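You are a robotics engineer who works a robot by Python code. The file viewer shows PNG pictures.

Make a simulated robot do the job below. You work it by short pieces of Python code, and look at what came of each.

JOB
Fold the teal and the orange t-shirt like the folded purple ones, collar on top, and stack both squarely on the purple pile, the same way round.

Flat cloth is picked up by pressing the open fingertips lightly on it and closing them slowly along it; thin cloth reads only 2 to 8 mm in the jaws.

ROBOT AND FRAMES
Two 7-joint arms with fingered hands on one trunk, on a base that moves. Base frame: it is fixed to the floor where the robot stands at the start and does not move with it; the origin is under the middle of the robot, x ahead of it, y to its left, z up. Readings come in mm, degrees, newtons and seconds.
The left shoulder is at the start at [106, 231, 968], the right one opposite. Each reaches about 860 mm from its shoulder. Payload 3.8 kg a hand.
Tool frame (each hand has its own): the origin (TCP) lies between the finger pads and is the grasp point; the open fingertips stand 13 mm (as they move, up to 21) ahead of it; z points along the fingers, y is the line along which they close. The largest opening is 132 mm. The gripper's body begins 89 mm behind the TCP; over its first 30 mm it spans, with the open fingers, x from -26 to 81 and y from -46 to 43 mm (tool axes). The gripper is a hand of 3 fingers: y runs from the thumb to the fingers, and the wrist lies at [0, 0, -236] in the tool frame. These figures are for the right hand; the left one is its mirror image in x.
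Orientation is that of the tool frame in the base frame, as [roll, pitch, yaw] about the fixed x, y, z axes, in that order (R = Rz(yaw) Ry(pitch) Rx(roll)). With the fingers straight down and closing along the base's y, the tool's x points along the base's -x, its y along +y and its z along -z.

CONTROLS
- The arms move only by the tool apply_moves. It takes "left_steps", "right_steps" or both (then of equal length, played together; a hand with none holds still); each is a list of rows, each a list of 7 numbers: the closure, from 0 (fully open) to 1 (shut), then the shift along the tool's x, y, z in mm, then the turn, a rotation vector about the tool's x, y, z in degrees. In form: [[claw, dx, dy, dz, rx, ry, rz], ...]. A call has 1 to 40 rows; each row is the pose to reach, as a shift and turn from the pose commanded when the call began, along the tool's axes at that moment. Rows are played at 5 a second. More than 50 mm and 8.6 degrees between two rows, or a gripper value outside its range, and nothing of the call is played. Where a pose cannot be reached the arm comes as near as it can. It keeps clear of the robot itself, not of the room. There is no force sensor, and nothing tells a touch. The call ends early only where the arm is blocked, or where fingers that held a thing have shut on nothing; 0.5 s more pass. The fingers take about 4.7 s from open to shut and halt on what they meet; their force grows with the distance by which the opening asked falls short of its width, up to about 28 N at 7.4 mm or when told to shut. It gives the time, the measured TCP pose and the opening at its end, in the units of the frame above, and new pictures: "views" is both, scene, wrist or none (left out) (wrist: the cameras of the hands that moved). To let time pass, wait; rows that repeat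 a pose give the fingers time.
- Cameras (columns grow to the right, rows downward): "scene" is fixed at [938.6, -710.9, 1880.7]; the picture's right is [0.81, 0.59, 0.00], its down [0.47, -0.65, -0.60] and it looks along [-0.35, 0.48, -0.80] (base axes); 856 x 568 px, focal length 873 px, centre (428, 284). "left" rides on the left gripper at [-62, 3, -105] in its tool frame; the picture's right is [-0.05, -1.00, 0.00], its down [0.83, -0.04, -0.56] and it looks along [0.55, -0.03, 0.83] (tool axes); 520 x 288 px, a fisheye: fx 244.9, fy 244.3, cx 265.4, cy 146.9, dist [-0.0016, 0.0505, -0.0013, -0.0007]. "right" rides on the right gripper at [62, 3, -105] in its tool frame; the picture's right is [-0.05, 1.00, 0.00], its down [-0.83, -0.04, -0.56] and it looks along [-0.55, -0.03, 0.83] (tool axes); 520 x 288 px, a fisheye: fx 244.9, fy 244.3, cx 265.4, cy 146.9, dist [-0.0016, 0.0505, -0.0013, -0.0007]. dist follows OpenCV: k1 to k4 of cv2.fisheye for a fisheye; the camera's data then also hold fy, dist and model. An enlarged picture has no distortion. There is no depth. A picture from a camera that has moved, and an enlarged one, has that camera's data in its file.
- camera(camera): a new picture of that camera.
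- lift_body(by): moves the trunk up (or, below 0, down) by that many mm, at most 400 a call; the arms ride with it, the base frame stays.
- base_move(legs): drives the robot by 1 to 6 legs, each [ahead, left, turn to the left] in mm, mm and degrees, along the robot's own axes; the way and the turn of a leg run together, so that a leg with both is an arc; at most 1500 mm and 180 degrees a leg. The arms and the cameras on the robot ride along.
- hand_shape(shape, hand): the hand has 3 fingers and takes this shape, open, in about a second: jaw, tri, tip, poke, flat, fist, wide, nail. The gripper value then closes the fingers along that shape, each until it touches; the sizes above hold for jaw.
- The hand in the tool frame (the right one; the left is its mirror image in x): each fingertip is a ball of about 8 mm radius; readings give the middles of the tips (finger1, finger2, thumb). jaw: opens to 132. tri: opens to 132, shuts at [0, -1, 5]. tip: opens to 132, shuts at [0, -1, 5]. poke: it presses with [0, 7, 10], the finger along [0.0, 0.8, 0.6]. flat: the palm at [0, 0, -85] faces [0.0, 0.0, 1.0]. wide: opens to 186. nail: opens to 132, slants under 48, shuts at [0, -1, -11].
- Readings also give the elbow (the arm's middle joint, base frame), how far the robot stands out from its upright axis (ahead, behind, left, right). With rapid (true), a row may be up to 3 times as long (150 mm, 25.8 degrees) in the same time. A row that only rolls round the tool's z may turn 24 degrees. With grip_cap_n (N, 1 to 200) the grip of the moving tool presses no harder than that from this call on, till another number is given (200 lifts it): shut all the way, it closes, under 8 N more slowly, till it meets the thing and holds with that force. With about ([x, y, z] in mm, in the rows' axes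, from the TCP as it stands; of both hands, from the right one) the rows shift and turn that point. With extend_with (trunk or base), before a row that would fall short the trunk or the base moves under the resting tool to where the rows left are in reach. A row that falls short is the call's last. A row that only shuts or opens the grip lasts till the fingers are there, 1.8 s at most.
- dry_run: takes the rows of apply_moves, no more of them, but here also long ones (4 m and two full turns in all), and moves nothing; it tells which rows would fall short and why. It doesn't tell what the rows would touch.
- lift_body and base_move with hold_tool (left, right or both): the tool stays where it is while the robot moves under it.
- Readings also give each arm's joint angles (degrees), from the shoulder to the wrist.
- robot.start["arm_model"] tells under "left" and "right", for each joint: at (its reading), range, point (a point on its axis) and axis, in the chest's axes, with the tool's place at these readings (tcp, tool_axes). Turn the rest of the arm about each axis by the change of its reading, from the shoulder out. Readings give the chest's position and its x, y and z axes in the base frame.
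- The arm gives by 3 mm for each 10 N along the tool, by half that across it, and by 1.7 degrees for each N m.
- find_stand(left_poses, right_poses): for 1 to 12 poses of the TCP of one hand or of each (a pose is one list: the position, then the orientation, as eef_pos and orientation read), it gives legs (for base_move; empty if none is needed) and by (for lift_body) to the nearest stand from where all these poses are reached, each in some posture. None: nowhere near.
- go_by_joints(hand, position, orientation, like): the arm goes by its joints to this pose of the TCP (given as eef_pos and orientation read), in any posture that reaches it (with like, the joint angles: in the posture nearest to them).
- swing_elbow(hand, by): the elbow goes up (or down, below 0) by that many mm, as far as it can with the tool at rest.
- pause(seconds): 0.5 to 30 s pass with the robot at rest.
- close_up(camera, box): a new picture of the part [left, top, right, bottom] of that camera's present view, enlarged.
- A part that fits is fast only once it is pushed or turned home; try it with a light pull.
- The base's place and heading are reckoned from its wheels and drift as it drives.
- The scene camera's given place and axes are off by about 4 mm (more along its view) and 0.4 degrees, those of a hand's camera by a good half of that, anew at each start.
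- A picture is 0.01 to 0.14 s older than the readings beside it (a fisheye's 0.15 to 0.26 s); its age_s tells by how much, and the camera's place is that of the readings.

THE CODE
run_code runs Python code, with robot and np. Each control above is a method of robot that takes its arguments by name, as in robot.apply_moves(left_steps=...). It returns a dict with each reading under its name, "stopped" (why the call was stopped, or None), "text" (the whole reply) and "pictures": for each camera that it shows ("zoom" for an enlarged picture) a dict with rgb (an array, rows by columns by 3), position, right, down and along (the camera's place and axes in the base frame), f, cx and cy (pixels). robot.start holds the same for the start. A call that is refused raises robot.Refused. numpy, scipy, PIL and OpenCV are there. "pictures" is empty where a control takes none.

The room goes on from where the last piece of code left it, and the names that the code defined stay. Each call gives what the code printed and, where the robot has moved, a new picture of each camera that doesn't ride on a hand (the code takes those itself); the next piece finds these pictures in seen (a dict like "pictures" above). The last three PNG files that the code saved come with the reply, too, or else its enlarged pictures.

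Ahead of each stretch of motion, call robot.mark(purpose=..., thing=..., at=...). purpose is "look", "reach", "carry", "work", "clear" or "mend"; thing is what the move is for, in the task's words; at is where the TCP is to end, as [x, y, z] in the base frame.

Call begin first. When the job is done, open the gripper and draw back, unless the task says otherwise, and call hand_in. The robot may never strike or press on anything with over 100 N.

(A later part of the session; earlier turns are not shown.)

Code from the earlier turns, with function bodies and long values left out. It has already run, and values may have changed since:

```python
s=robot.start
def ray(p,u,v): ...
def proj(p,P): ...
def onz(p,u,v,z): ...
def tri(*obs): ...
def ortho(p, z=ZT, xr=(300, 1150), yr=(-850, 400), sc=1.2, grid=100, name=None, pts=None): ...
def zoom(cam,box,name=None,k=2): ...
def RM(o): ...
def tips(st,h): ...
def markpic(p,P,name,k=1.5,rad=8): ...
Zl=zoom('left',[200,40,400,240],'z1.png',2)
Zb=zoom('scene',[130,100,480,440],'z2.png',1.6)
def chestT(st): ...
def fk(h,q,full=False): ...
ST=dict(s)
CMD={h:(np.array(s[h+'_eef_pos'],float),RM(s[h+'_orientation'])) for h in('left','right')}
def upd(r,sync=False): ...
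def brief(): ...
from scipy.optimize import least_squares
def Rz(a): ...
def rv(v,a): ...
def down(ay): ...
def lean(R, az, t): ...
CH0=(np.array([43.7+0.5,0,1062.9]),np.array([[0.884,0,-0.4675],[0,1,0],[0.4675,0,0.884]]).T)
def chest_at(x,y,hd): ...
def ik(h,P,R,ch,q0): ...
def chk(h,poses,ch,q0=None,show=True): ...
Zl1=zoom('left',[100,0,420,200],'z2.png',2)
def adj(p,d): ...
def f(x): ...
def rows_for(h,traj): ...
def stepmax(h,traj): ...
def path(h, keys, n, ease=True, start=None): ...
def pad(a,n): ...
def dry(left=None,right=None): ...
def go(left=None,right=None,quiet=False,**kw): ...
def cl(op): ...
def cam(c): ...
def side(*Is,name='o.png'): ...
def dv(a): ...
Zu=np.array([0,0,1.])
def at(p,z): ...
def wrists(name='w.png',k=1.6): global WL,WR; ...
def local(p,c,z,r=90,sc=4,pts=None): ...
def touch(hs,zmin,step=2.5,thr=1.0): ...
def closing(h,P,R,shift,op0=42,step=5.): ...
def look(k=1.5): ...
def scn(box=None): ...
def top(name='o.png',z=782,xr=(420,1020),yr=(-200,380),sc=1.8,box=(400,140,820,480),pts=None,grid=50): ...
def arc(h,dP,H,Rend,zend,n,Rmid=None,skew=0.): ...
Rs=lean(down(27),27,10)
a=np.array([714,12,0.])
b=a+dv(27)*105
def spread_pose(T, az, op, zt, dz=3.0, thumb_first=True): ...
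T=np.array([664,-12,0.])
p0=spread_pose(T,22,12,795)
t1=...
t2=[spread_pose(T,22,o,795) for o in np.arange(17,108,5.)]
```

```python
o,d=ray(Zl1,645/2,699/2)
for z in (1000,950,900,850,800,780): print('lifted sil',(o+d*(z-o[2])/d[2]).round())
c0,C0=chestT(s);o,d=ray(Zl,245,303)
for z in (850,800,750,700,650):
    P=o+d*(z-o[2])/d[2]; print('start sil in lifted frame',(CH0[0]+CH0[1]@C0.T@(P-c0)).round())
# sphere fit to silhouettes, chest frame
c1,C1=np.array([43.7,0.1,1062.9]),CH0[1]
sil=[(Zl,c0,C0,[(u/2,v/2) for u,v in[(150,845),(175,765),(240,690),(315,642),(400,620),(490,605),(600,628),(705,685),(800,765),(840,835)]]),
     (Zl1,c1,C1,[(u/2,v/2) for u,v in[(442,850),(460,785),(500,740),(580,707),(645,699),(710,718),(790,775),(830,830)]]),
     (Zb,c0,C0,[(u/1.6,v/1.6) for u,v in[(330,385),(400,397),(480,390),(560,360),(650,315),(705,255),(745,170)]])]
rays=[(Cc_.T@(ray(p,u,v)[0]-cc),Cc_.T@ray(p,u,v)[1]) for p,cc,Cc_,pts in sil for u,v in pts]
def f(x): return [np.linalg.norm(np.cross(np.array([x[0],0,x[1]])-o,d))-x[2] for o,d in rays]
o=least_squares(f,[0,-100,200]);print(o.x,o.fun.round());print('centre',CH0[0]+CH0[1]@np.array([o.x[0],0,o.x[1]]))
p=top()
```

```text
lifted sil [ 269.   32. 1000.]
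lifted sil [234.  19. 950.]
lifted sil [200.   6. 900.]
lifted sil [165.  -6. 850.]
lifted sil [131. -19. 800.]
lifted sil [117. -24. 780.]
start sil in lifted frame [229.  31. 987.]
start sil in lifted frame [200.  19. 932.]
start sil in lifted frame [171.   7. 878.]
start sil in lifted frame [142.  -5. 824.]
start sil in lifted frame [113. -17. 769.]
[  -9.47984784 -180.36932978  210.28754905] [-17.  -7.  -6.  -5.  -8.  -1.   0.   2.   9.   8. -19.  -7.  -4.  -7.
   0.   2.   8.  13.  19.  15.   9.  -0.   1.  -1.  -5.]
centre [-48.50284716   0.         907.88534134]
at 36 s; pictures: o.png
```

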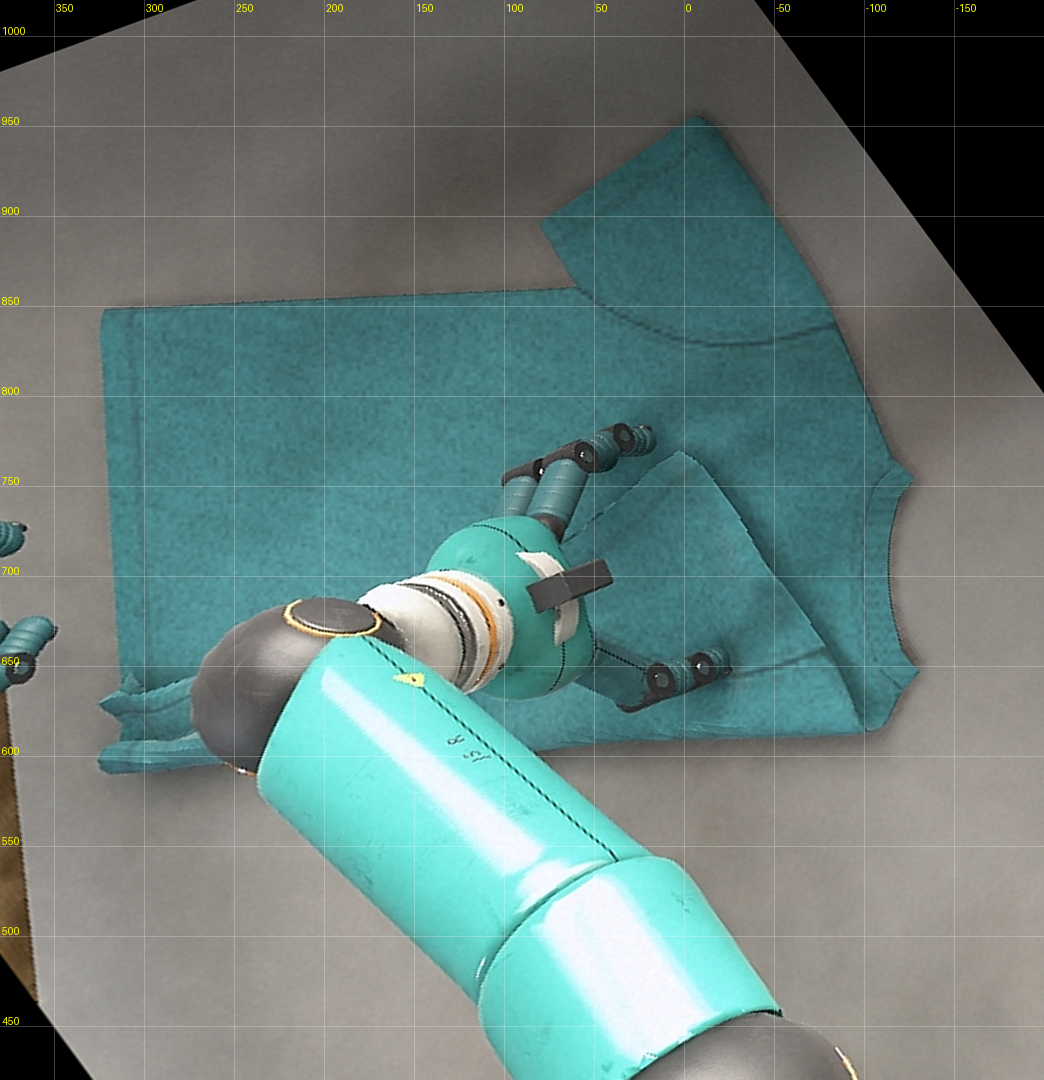

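```python
robot.mark(purpose='reach',thing='teal t-shirt (far sleeve and hem corner)',at=[922,38,815])
go(None,path('right',[(0.5,CMD['right'][0]+Zu*25,CMD['right'][1],cl(100)),(1,CMD['right'][0]+[25,5,60],down(28),cl(85))],5),quiet=True)
upd(robot.base_move(legs=[[66,0,7]]),True);brief()
fst,fsl,fh=np.array([956,-6,0.]),np.array([896,79,0.]),np.array([848,324,0.])
azR=35;azL=182.5
gR=(fst+fsl)/2-dv(azR)*8+[4,4,0];gL=fh-dv(92.5)*26-dv(2.5)*8+[3,0,0]
RR=lean(down(azR),azR+180,4.5);RL=lean(down(azL),azL,8)
tR=path('right',[(0.7,at(gR-dv(10)*25,855),RR,cl(36)),(1,at(gR,818),RR,cl(22))],13)
tL=path('left',[(0.7,at(gL-dv(0)*15,850),RL,cl(24)),(1,at(gL,816),RL,cl(22))],13)
dry(tL,tR)
```

```text
left [734.5, 325.5, 870.3] err [0. 0. 0.] ori [-180.0, -0.1, -82.3] open 31.4 q [134.6, 54.6, -107.2, 86.7, -66.3, 72.4, 52.4] tips [[-11.6, 22.7, 5.2], [11.6, 24.6, 4.7], [-0.5, -23.2, 4.2]]
right [776.0, 48.4, 861.3] err [0. 0. 0.] ori [-179.9, -0.1, 121.0] open 83.3 q [127.3, 57.4, -97.9, 86.8, 107.3, -77.1, 29.6] tips [[11.8, 49.5, 5.4], [-12.4, 50.9, 5.4], [0.3, -51.5, 4.6]]
t 40.0 stopped stopped in leg 1: the robot was blocked (the scanner: something stands in the base's way); the commanded pose is now the measured one base [189.3, 119.5, 7.8] chest [230.9, 123.2, 1063.2] [0.8759, 0.1213, -0.467]
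L (np.float64(14.0), np.float64(1.3))
R (np.float64(16.8), np.float64(0.8))
left hand would fall short: row 10, 11, 12, 13 (row 10: the arm is stretched; short by 6.0 mm and 0.0 degrees; the last pose is in reach with the trunk moved by -100.0 mm; with extend_with the robot looks for a place from which the rows are in reach)
right hand would fall short: row 10, 11, 12, 13 (row 10: the arm is stretched; short by 12.0 mm and 0.0 degrees; no clear posture reaches the last pose from here; it does with the base 100.0 mm ahead and 0.0 to the left; it does with the tool turned by [17.0, -25.0, 0.0] degrees about the base axes; with extend_with the robot looks for a place from which the rows are in reach)
left fingertips at the last pose, as now bent (base frame): [[820.0, 309.0, 814.0], [820.0, 285.0, 814.0], [867.0, 299.0, 809.0]]
right fingertips at the last pose, as now bent (base frame): [[957.0, 74.0, 809.0], [972.0, 55.0, 809.0], [882.0, 7.0, 818.0]]
at 40 s; pictures: scene
```

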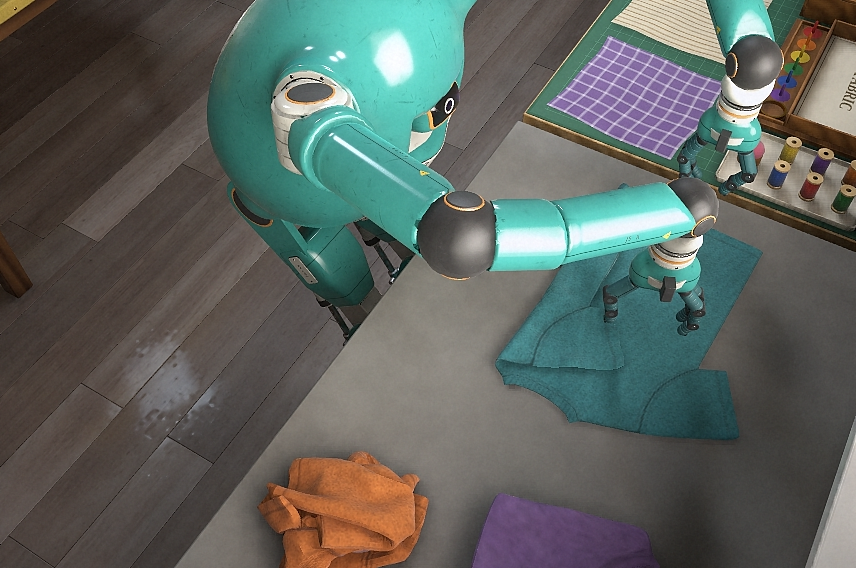

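```python
pL=np.array([642,272,0.]);pR=np.array([668,-38,0.])
RL=down(183);RR=lean(down(15),15,1.5);D=dv(182.5)*75
tL=path('left',[(0.7,at(pL+[8,3,0],835),RL,cl(31)),(1,at(pL,797.5),RL,cl(31))],11)
tR=path('right',[(0.7,at(pR+[10,8,0],835),RR,cl(42)),(1,at(pR,799),RR,cl(36))],11)
tL2=path('left',[(1,at(pL+D,797.5),RL,cl(31))],8,start=tL[-1]);tR2=path('right',[(1,at(pR+D,799),RR,cl(36))],8,start=tR[-1])
dry(tL+tL2,tR+tR2)
robot.mark(purpose='reach',thing='teal t-shirt (press on the near edge)',at=list(at(pR,799)))
go(tL,tR)
wrists()
```

```text
L (np.float64(17.4), np.float64(0.7))
R (np.float64(21.5), np.float64(2.6))
every row is in reach
left fingertips at the last pose, as now bent (base frame): [[544.0, 280.0, 792.0], [544.0, 256.0, 792.0], [591.0, 270.0, 793.0]]
right fingertips at the last pose, as now bent (base frame): [[638.0, -17.0, 795.0], [646.0, -40.0, 795.0], [544.0, -54.0, 793.0]]
left [641.5, 272.2, 797.4] err [-0.5  0.2 -0.1] ori [-179.8, 0.0, -87.0] open 31.4 q [133.0, 53.2, -110.8, 109.1, -77.4, 60.5, 71.3] tips [[-11.6, 22.7, 5.2], [11.6, 24.6, 4.7], [-0.5, -23.2, 4.2]]
right [667.9, -37.7, 799.9] err [-0.1  0.3  0.9] ori [178.4, 0.0, 105.3] open 35.0 q [123.3, 77.7, -103.8, 120.5, 93.4, -66.4, 59.2] tips [[12.6, 25.0, 5.0], [-11.6, 25.3, 4.5], [0.3, -25.9, 3.4]]
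t 42.7 stopped None base [189.3, 119.5, 7.8] chest [230.6, 123.2, 1063.0] [0.8759, 0.1213, -0.467]
at 43 s; pictures: scene, w.png
```

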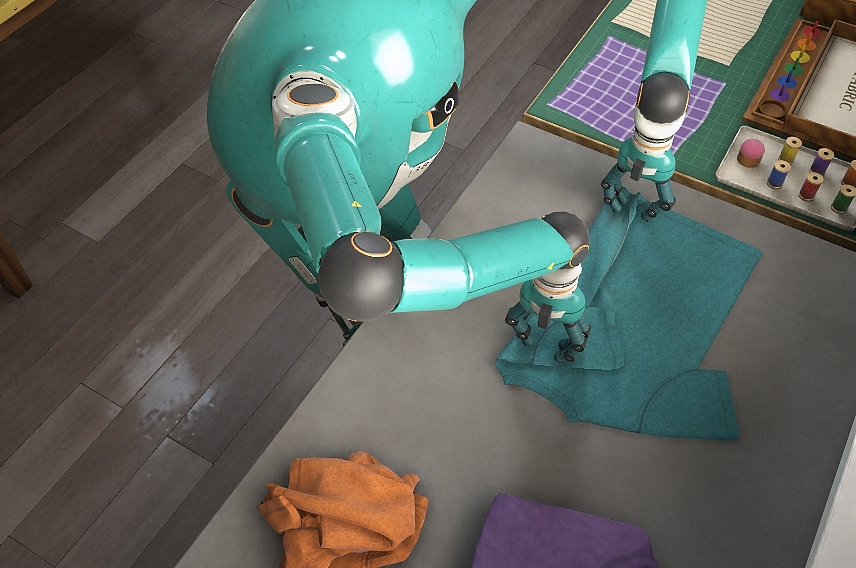

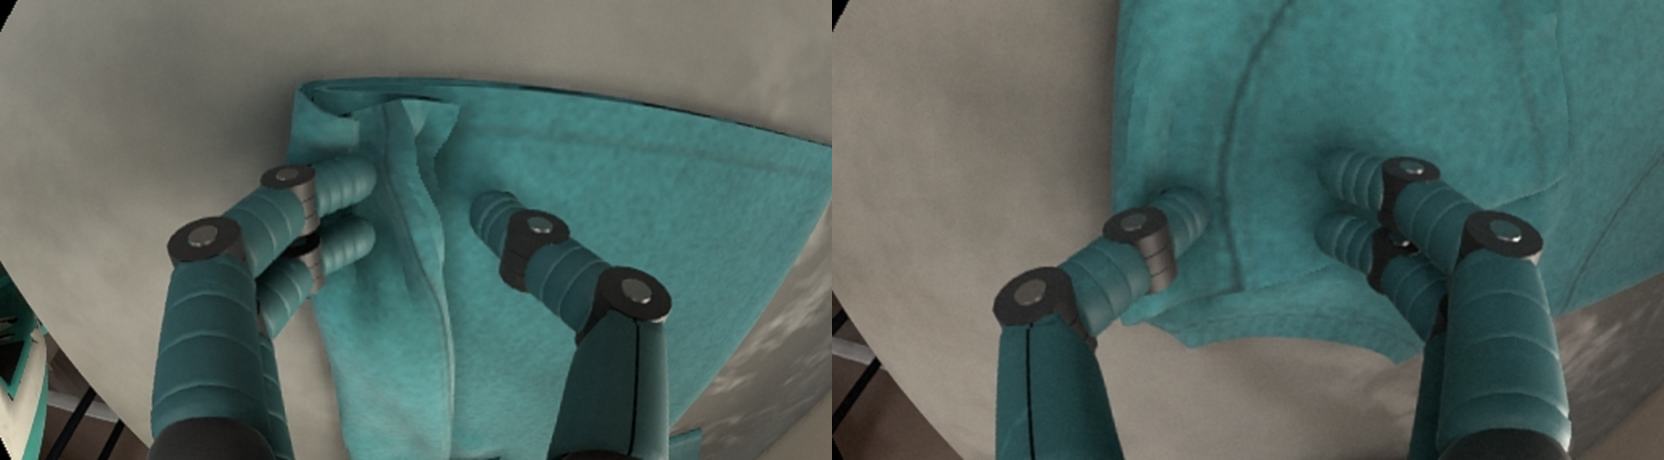

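```python
tL=[(at(pL,795),RL,cl(31))];tR=[(at(pR,798.8),RR,cl(36))]
tL+=path('left',[(1,at(pL+D,795),RL,cl(31))],8,start=tL[-1]);tR+=path('right',[(1,at(pR+D,798.8),RR,cl(36))],8,start=tR[-1])
robot.mark(purpose='work',thing='teal t-shirt (slide it into reach)',at=list(tR[-1][0]))
go(tL,tR)
p=top(xr=(400,980))
```

```text
left [568.0, 268.4, 797.2] err [ 0.9 -0.3  2.2] ori [-179.9, 0.0, -86.9] open 31.2 q [136.2, 56.1, -113.1, 125.2, -83.5, 57.6, 85.4] tips [[-12.1, 23.9, 5.1], [11.6, 24.6, 4.7], [-0.5, -23.2, 4.2]]
right [593.3, -41.2, 799.3] err [0.2 0.1 0.5] ori [178.4, 0.0, 105.2] open 37.1 q [124.3, 82.0, -105.2, 136.3, 87.5, -66.4, 71.8] tips [[12.3, 25.5, 5.4], [-12.4, 26.1, 4.7], [0.3, -28.7, 4.3]]
t 45.0 stopped None base [189.3, 119.5, 7.8] chest [230.9, 123.2, 1063.0] [0.8757, 0.1213, -0.4673]
at 45 s; pictures: scene, o.png
```

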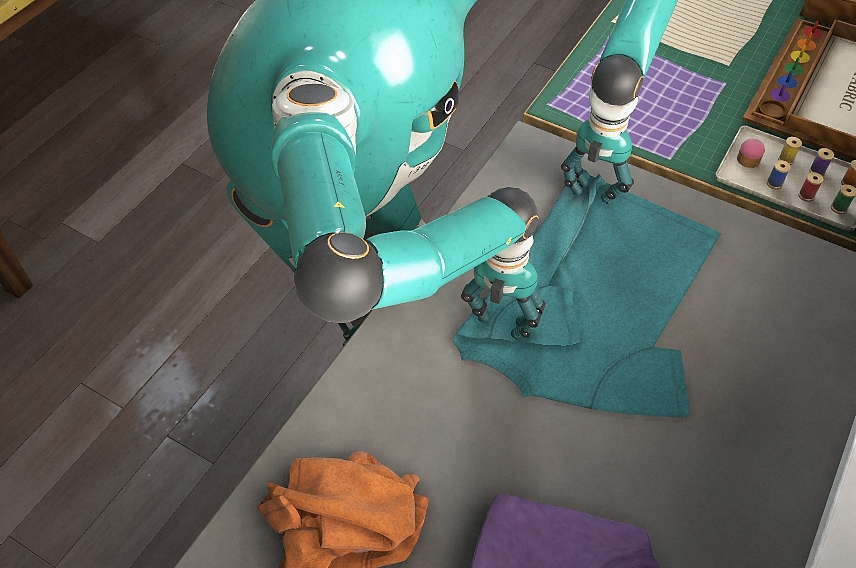

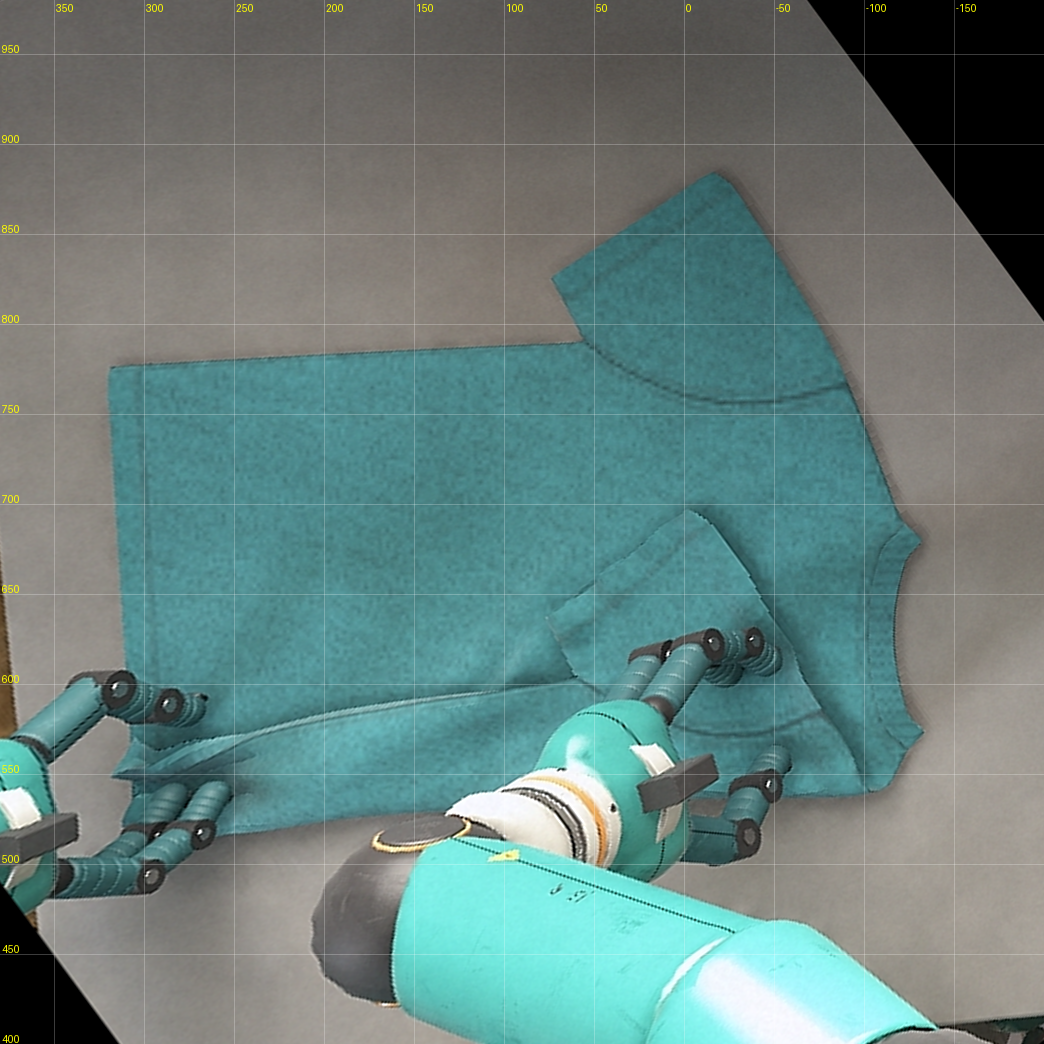

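```python
brief()
fst,fsl,fh=np.array([884,-17,0.]),np.array([826,73,0.]),np.array([776,319,0.])
azR=33;azL=182.5
gR=(fst+fsl)/2-dv(azR)*8+[4,4,0];gL=fh-dv(92.5)*26-dv(2.5)*8+[3,0,0]
RR=lean(down(azR),azR+180,4.5);RL=lean(down(azL),azL,8)
tR=path('right',[(0.2,CMD['right'][0]+[4,0,35],CMD['right'][1],cl(37)),(0.75,at(gR-dv(10)*30,852),RR,cl(22)),(1,at(gR,812),RR,cl(22))],14)
tL=path('left',[(0.2,CMD['left'][0]+[3,0,38],CMD['left'][1],cl(31)),(0.75,at(gL-dv(0)*25,850),RL,cl(22)),(1,at(gL,810),RL,cl(22))],14)
dry(tL,tR)
robot.mark(purpose='reach',thing='teal t-shirt (far sleeve and hem corner)',at=list(at(gR,796)))
go(tL,tR)
wrists()
side(local(WL,gL,783,pts=tips(ST,'left')),local(WR,gR,785,pts=tips(ST,'right')))
```

```text
left [568.0, 268.4, 797.2] err [ 0.9 -0.3  2.2] ori [-179.9, 0.0, -86.9] open 31.2 q [136.2, 56.1, -113.1, 125.2, -83.5, 57.6, 85.4] tips [[-12.1, 23.9, 5.1], [11.6, 24.6, 4.7], [-0.5, -23.2, 4.2]]
right [593.3, -41.2, 799.3] err [0.2 0.1 0.5] ori [178.4, 0.0, 105.2] open 37.1 q [124.3, 82.0, -105.2, 136.3, 87.5, -66.4, 71.8] tips [[12.3, 25.5, 5.4], [-12.4, 26.1, 4.7], [0.3, -28.7, 4.3]]
t 45.0 stopped None base [189.3, 119.5, 7.8] chest [230.9, 123.2, 1063.0] [0.8757, 0.1213, -0.4673]
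L (np.float64(38.2), np.float64(1.3))
R (np.float64(50.4), np.float64(3.0))
every row is in reach
left fingertips at the last pose, as now bent (base frame): [[747.0, 304.0, 808.0], [748.0, 280.0, 808.0], [795.0, 294.0, 803.0]]
right fingertips at the last pose, as now bent (base frame): [[867.0, 52.0, 804.0], [880.0, 32.0, 804.0], [829.0, 12.0, 810.0]]
Traceback (most recent call last):
  File "code30", line 10, in <module>
    go(tL,tR)
    ~~^^^^^^^
  File "code11", line 35, in go
    r=upd(robot.apply_moves(**kw))
          ~~~~~~~~~~~~~~~~~^^^^^^
Refused: row 7 steps farther than a row can; nothing moved
at 45 s; pictures: scene
```

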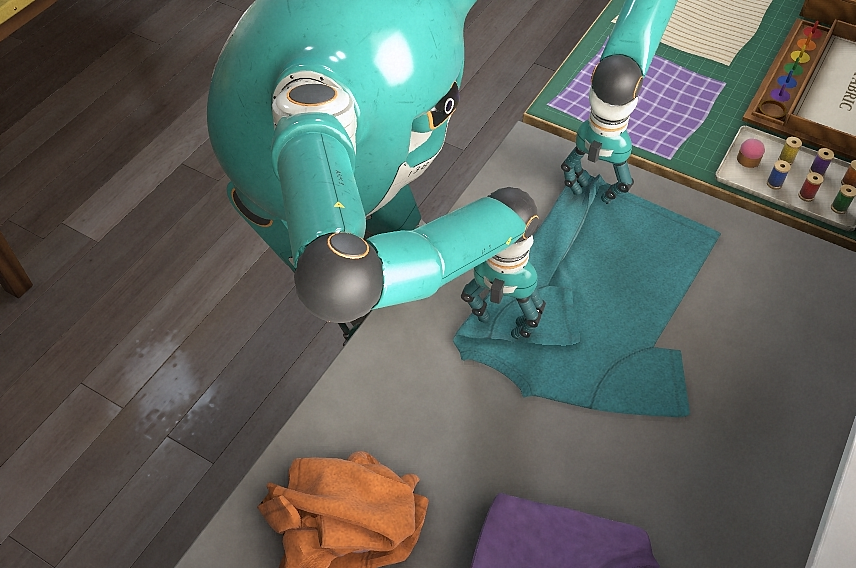

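```python
tR=path('right',[(0.2,CMD['right'][0]+[4,0,35],CMD['right'][1],cl(37)),(0.75,at(gR-dv(10)*30,852),RR,cl(22)),(1,at(gR,812),RR,cl(22))],17)
tL=path('left',[(0.2,CMD['left'][0]+[3,0,38],CMD['left'][1],cl(31)),(0.75,at(gL-dv(0)*25,850),RL,cl(22)),(1,at(gL,810),RL,cl(22))],17)
go(tL,tR)
wrists()
side(local(WL,gL,783,pts=tips(ST,'left')),local(WR,gR,785,pts=tips(ST,'right')))
```

```text
left [771.6, 293.0, 809.2] err [-0.5  0.3 -0.8] ori [171.8, 0.1, -87.3] open 22.4 q [125.1, 38.6, -104.7, 61.0, -61.4, 79.3, 37.2] tips [[-12.2, 19.0, 5.5], [11.9, 19.2, 5.7], [0.3, -20.3, 4.0]]
right [852.4, 28.1, 812.1] err [0.1 0.5 0.1] ori [-175.5, 0.1, 123.2] open 21.7 q [120.1, 45.0, -98.3, 55.7, 109.4, -81.8, 8.2] tips [[11.6, 18.7, 4.7], [-12.5, 18.8, 4.4], [0.2, -19.8, 4.8]]
t 48.8 stopped None base [189.3, 119.5, 7.8] chest [230.9, 123.0, 1061.8] [0.875, 0.1211, -0.4687]
at 49 s; pictures: scene, w.png, o.png
```

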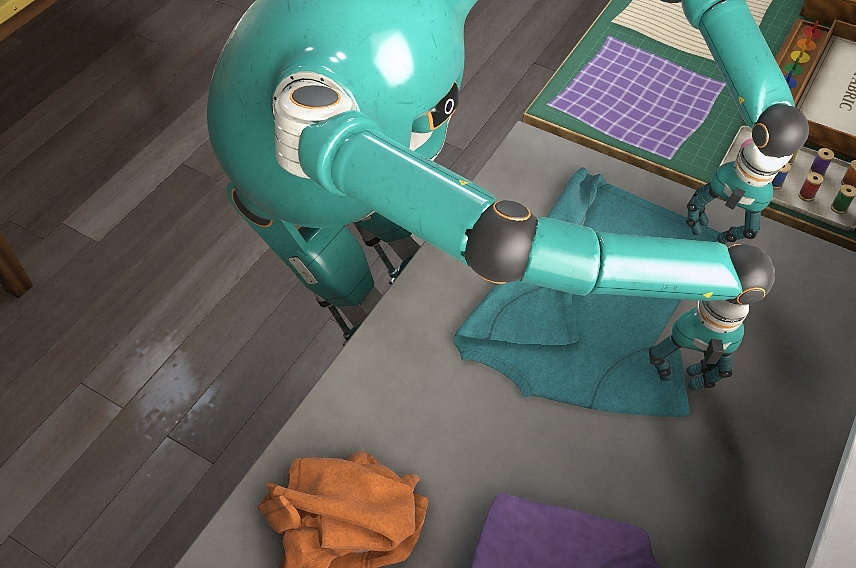

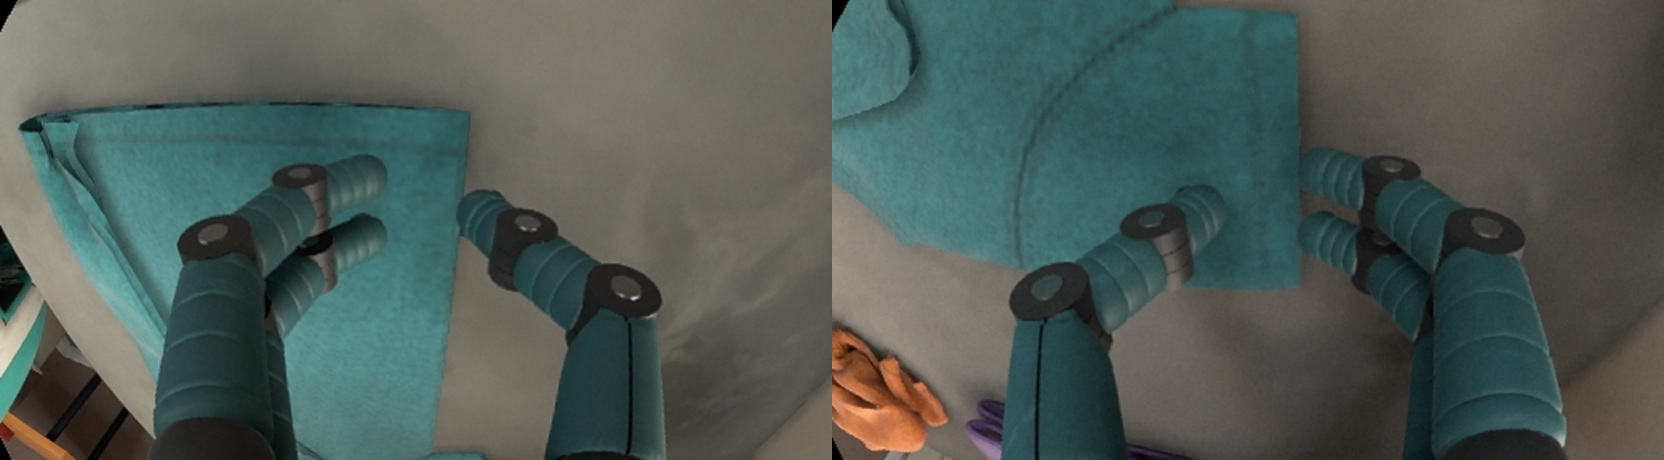

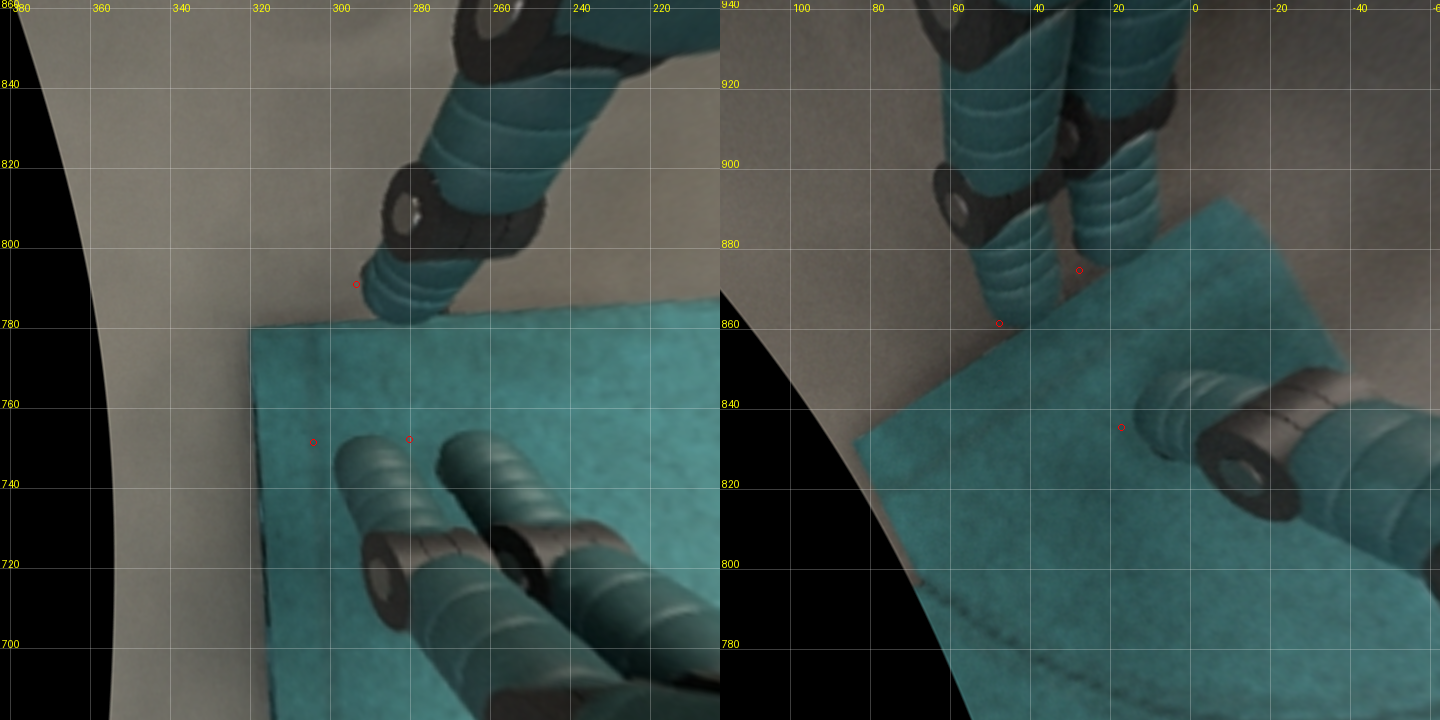

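```python
gR=gR+dv(azR)*5;gL=gL+[2,0,0]
go(path('left',[(1,at(gL,791.5),RL,cl(22))],3),path('right',[(1,at(gR,793),RR,cl(22))],3))
```

```text
left [774.3, 293.3, 794.7] err [0.2 0.6 3.2] ori [172.2, 0.0, -87.2] open 22.7 q [123.5, 37.7, -104.9, 59.7, -62.1, 78.0, 36.8] tips [[-12.2, 19.0, 5.5], [11.9, 19.2, 5.7], [-0.2, -18.9, 4.0]]
right [857.0, 31.2, 798.4] err [0.5 0.8 5.4] ori [-176.0, 0.2, 123.1] open 21.7 q [118.5, 43.4, -97.8, 53.4, 108.7, -80.6, 7.5] tips [[12.5, 17.4, 3.7], [-12.4, 16.6, 3.9], [0.2, -19.8, 4.8]]
t 49.9 stopped None base [189.3, 119.5, 7.8] chest [229.9, 122.9, 1062.1] [0.8757, 0.1212, -0.4675]
at 50 s; pictures: scene
```

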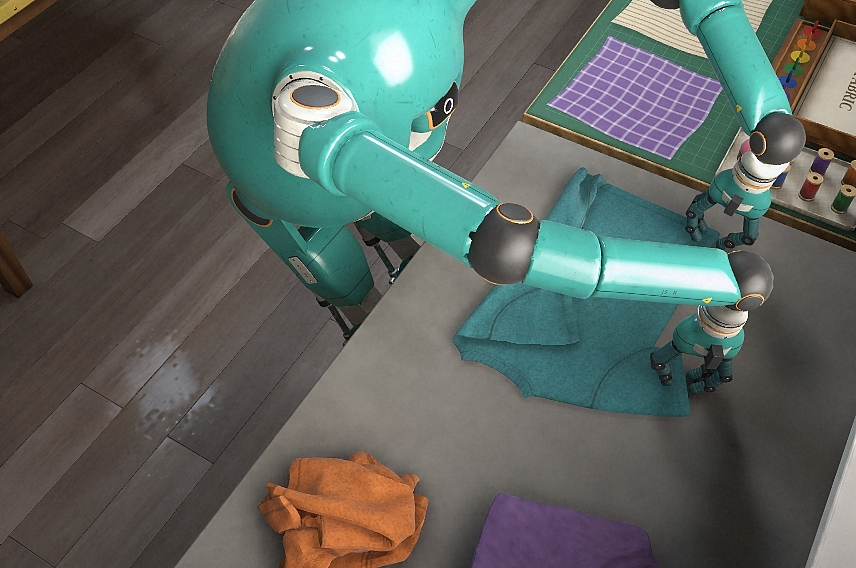

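```python
go(closing('left',at(gL,792),RL,dv(182.5)*10,22),closing('right',at(gR,795.7),RR,dv(azR+180)*12,22))
look();p=top(xr=(400,980))
```

```text
left [764.5, 292.9, 792.8] err [0.3 0.7 0.8] ori [171.9, 0.1, -87.2] open 0.6 q [123.9, 39.2, -105.1, 63.6, -62.4, 77.1, 38.7] tips [[-11.8, 1.3, 2.6], [12.0, 1.3, 2.2], [0.5, 1.0, -0.6]]
right [846.6, 23.9, 796.2] err [0.2 0.1 0.5] ori [-175.6, 0.1, 123.1] open 2.7 q [118.5, 46.1, -98.0, 58.5, 108.2, -80.0, 9.6] tips [[11.7, 0.4, 1.1], [-11.5, 3.3, 2.4], [-0.1, 2.2, -1.4]]
t 51.6 stopped None base [189.3, 119.5, 7.8] chest [231.0, 123.3, 1061.9] [0.8751, 0.1212, -0.4685]
at 52 s; pictures: scene, w.png, o.png
```

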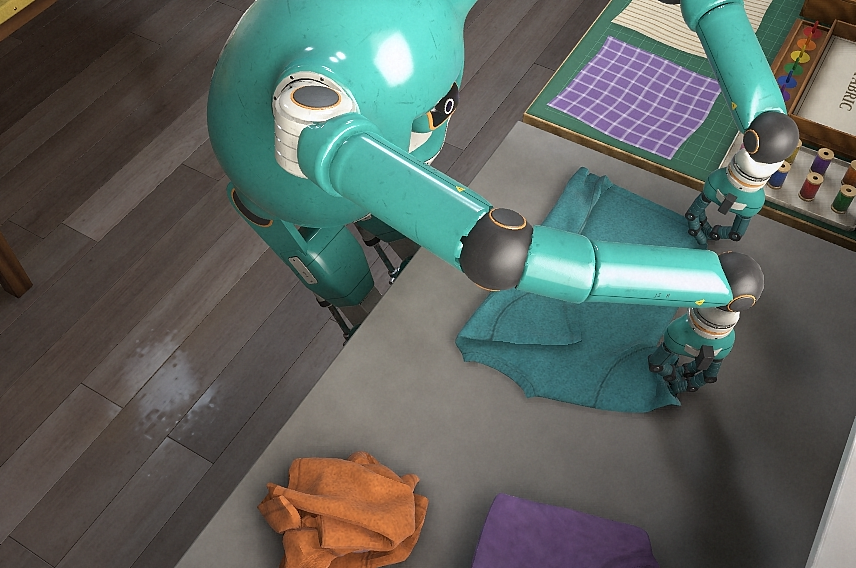

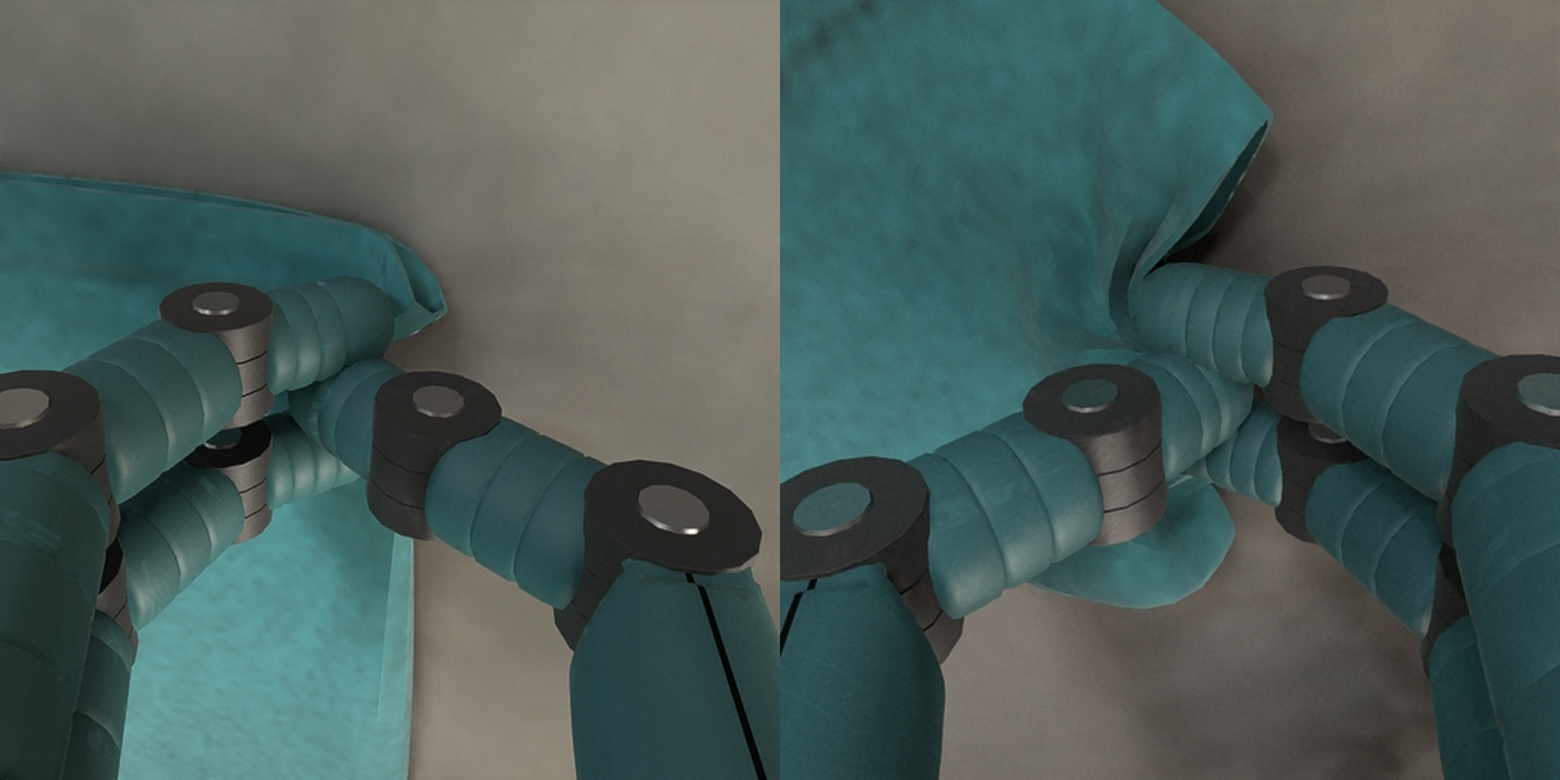

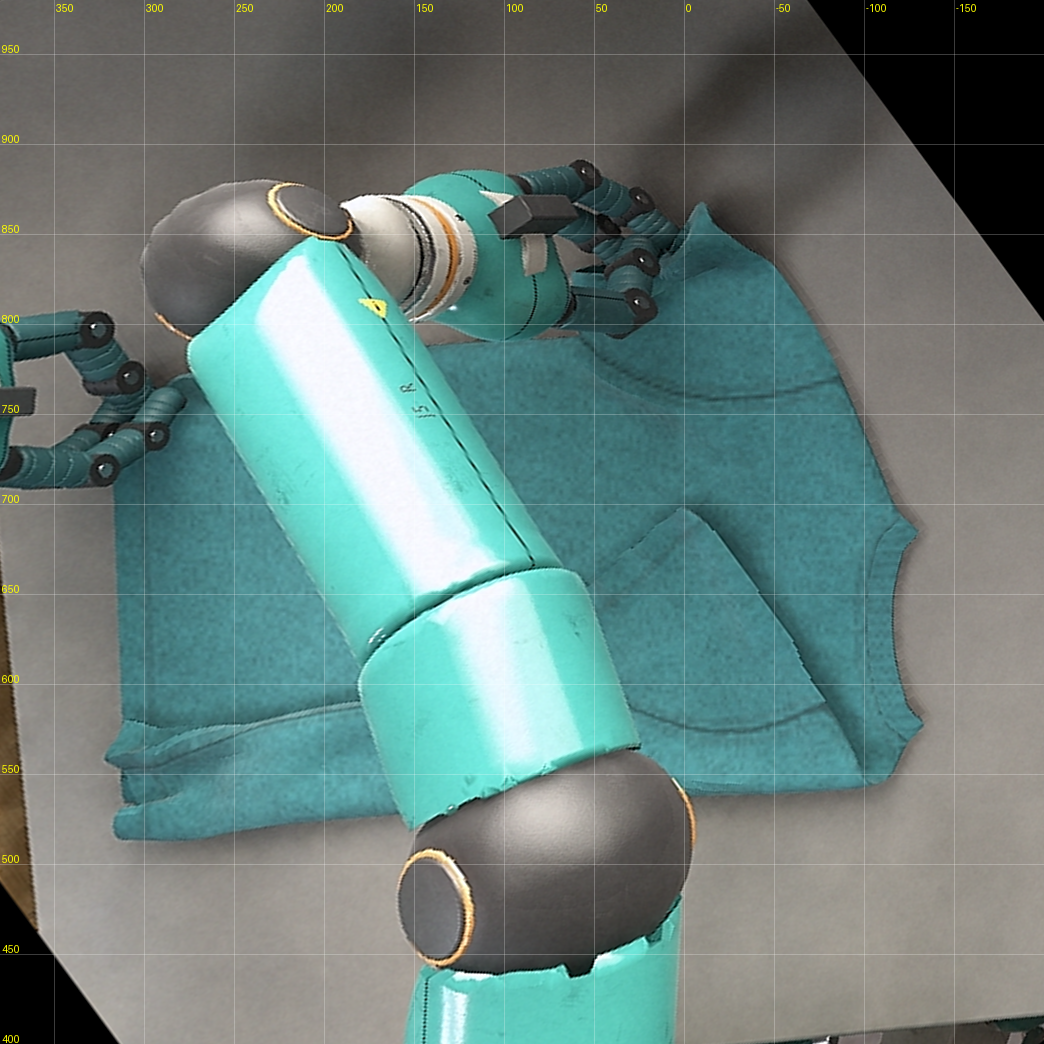

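```python
aL=arc('left',dv(182.3)*126,52,lean(down(182.5),2.5,20),806,21)
aR=arc('right',dv(182.3)*256,100,lean(down(-20),-20,16),812,21)
dry(aL,aR)
robot.mark(purpose='work',thing='teal t-shirt (fold the far side in)',at=list(aR[-1][0]))
go(aL[:6],aR[:6])
look(1.2);zoom('scene',[520,170,800,430],'z1.png',1.5)
```

```text
L (np.float64(10.4), np.float64(1.6))
R (np.float64(20.9), np.float64(3.2))
every row is in reach
left fingertips at the last pose, as now bent (base frame): [[638.0, 299.0, 804.0], [639.0, 275.0, 804.0], [637.0, 287.0, 806.0]]
right fingertips at the last pose, as now bent (base frame): [[596.0, 24.0, 811.0], [590.0, 1.0, 810.0], [592.0, 13.0, 814.0]]
STOPPED clock: 53.5
left_eef_pos: [745.0, 291.9, 829.0]
left_orientation: [178.4, -0.1, -87.3]
left_opening: 0.0
left_shape: jaw
left_fingertips: [[-12.7, 0.4, 3.8], [12.1, -0.1, 3.2], [0.5, 1.0, -0.6]]
left_joint angles: [130.5, 47.0, -107.1, 80.7, -66.1, 70.5, 48.1]
left_elbow: [535.1, 476.9, 1159.2]
right_eef_pos: [808.6, 22.5, 864.8]
right_orientation: [179.8, 1.8, 111.0]
right_opening: 0.0
right_shape: jaw
right_fingertips: [[12.1, 1.1, 2.7], [-12.0, 0.4, 2.6], [-0.2, 1.8, -1.7]]
right_joint angles: [127.4, 57.2, -99.4, 80.0, 107.3, -78.6, 33.1]
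right_elbow: [608.7, -190.9, 1155.0]
left joints allow a turn about the tool's z of: [220.0, -140.0]
right joints allow a turn about the tool's z of: [140.0, -200.0]
trunk travel left (down, up): [-364.0, 118.0]
robot x, y, heading: [189.3, 119.5, 7.8]
stands out: [650.0, 280.0, 390.0, 440.0]
chest position: [231.1, 123.4, 1062.8]
chest axes: [[0.8756, 0.1212, -0.4677], [-0.1372, 0.9905, -0.0001], [0.4632, 0.0643, 0.8839]]
stopped in row 6 (right hand): the held thing left the tool; the commanded pose is now the measured one
left [745.0, 291.9, 829.0] err [ 2.6  0.5 -3.4] ori [178.4, -0.1, -87.3] open 0.0 q [130.5, 47.0, -107.1, 80.7, -66.1, 70.5, 48.1] tips [[-12.7, 0.4, 3.8], [12.1, -0.1, 3.2], [0.5, 1.0, -0.6]]
right [808.6, 22.5, 864.8] err [ 6.5  0.4 -5.9] ori [179.8, 1.8, 111.0] open 0.0 q [127.4, 57.2, -99.4, 80.0, 107.3, -78.6, 33.1] tips [[12.1, 1.1, 2.7], [-12.0, 0.4, 2.6], [-0.2, 1.8, -1.7]]
t 53.5 stopped stopped in row 6 (right hand): the held thing left the tool; the commanded pose is now the measured one base [189.3, 119.5, 7.8] chest [231.1, 123.4, 1062.8] [0.8756, 0.1212, -0.4677]
at 53 s; pictures: scene, w.png, z1.png
```

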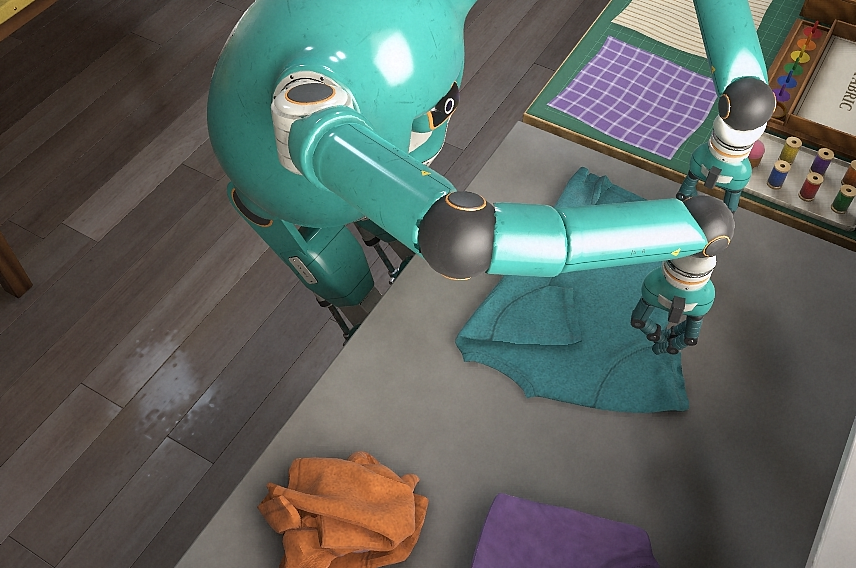

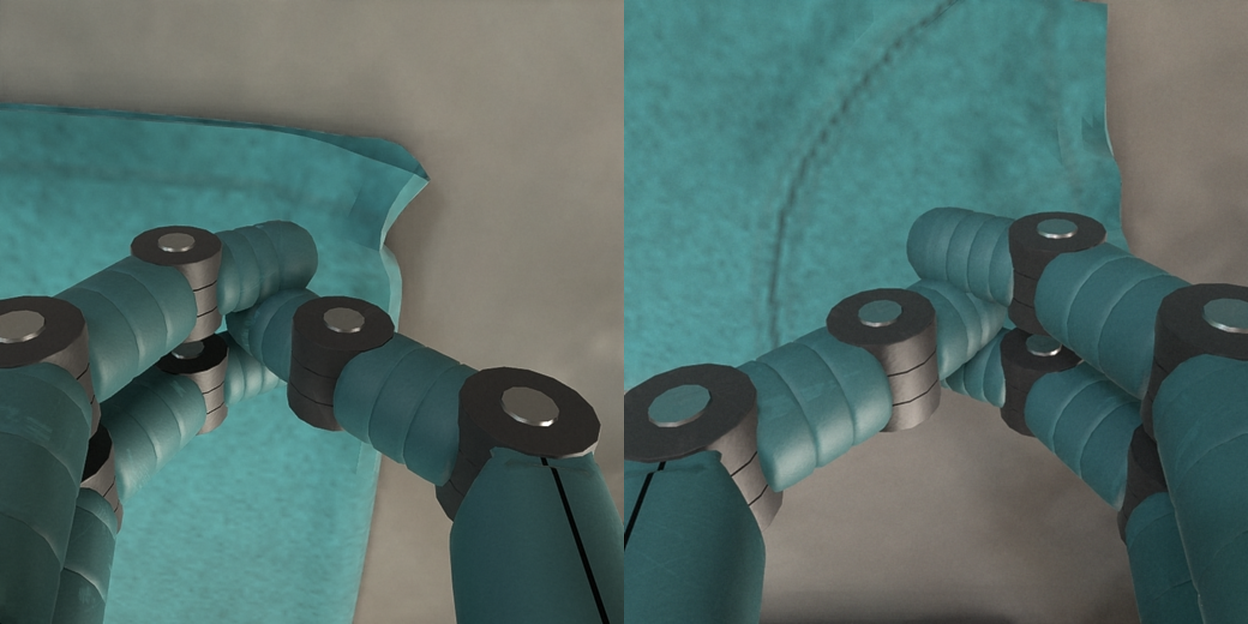

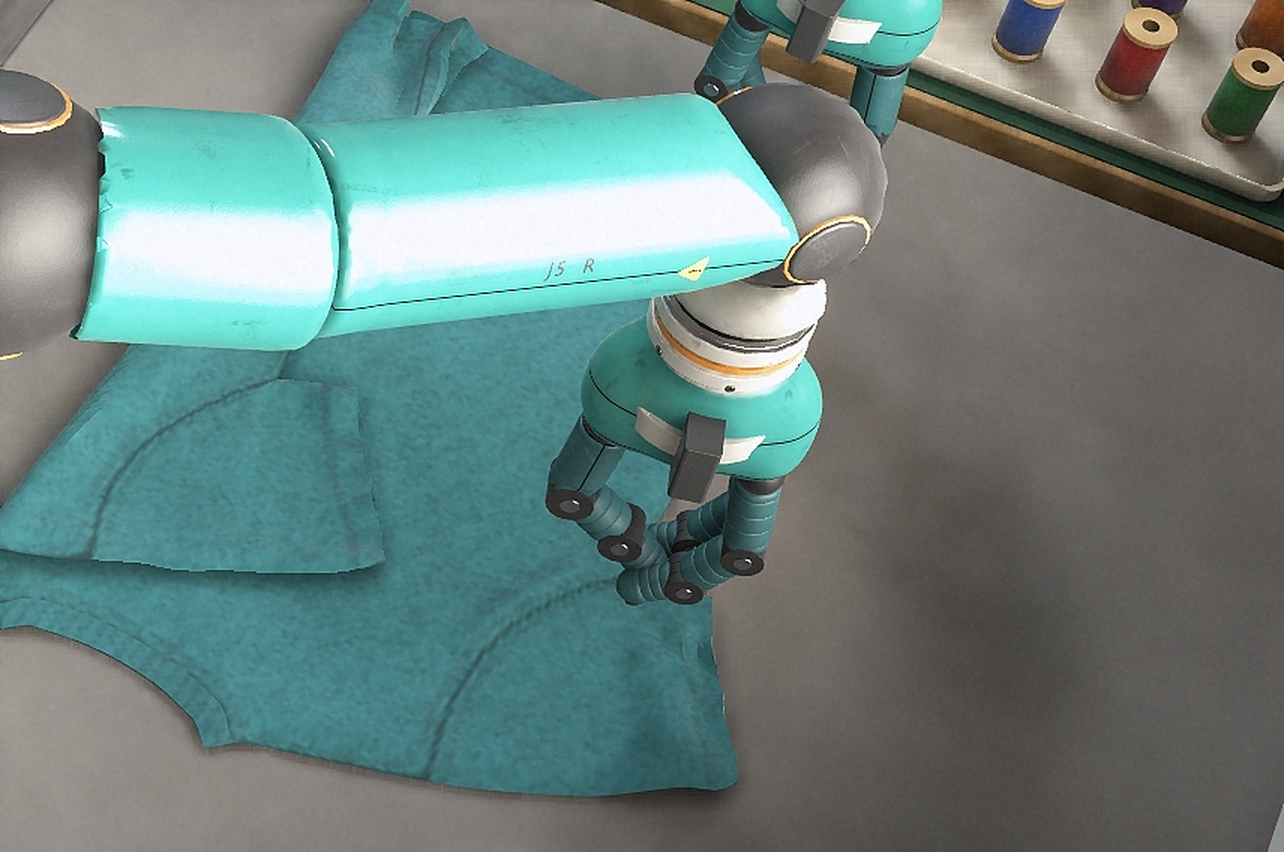

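```python
upd(robot.camera(camera='scene'),True)
wrists()
side(local(WL,(760,290),783,pts=tips(ST,'left')),local(WR,(840,20),786,pts=tips(ST,'right')))
```

```text
at 53 s; pictures: w.png, o.png
```

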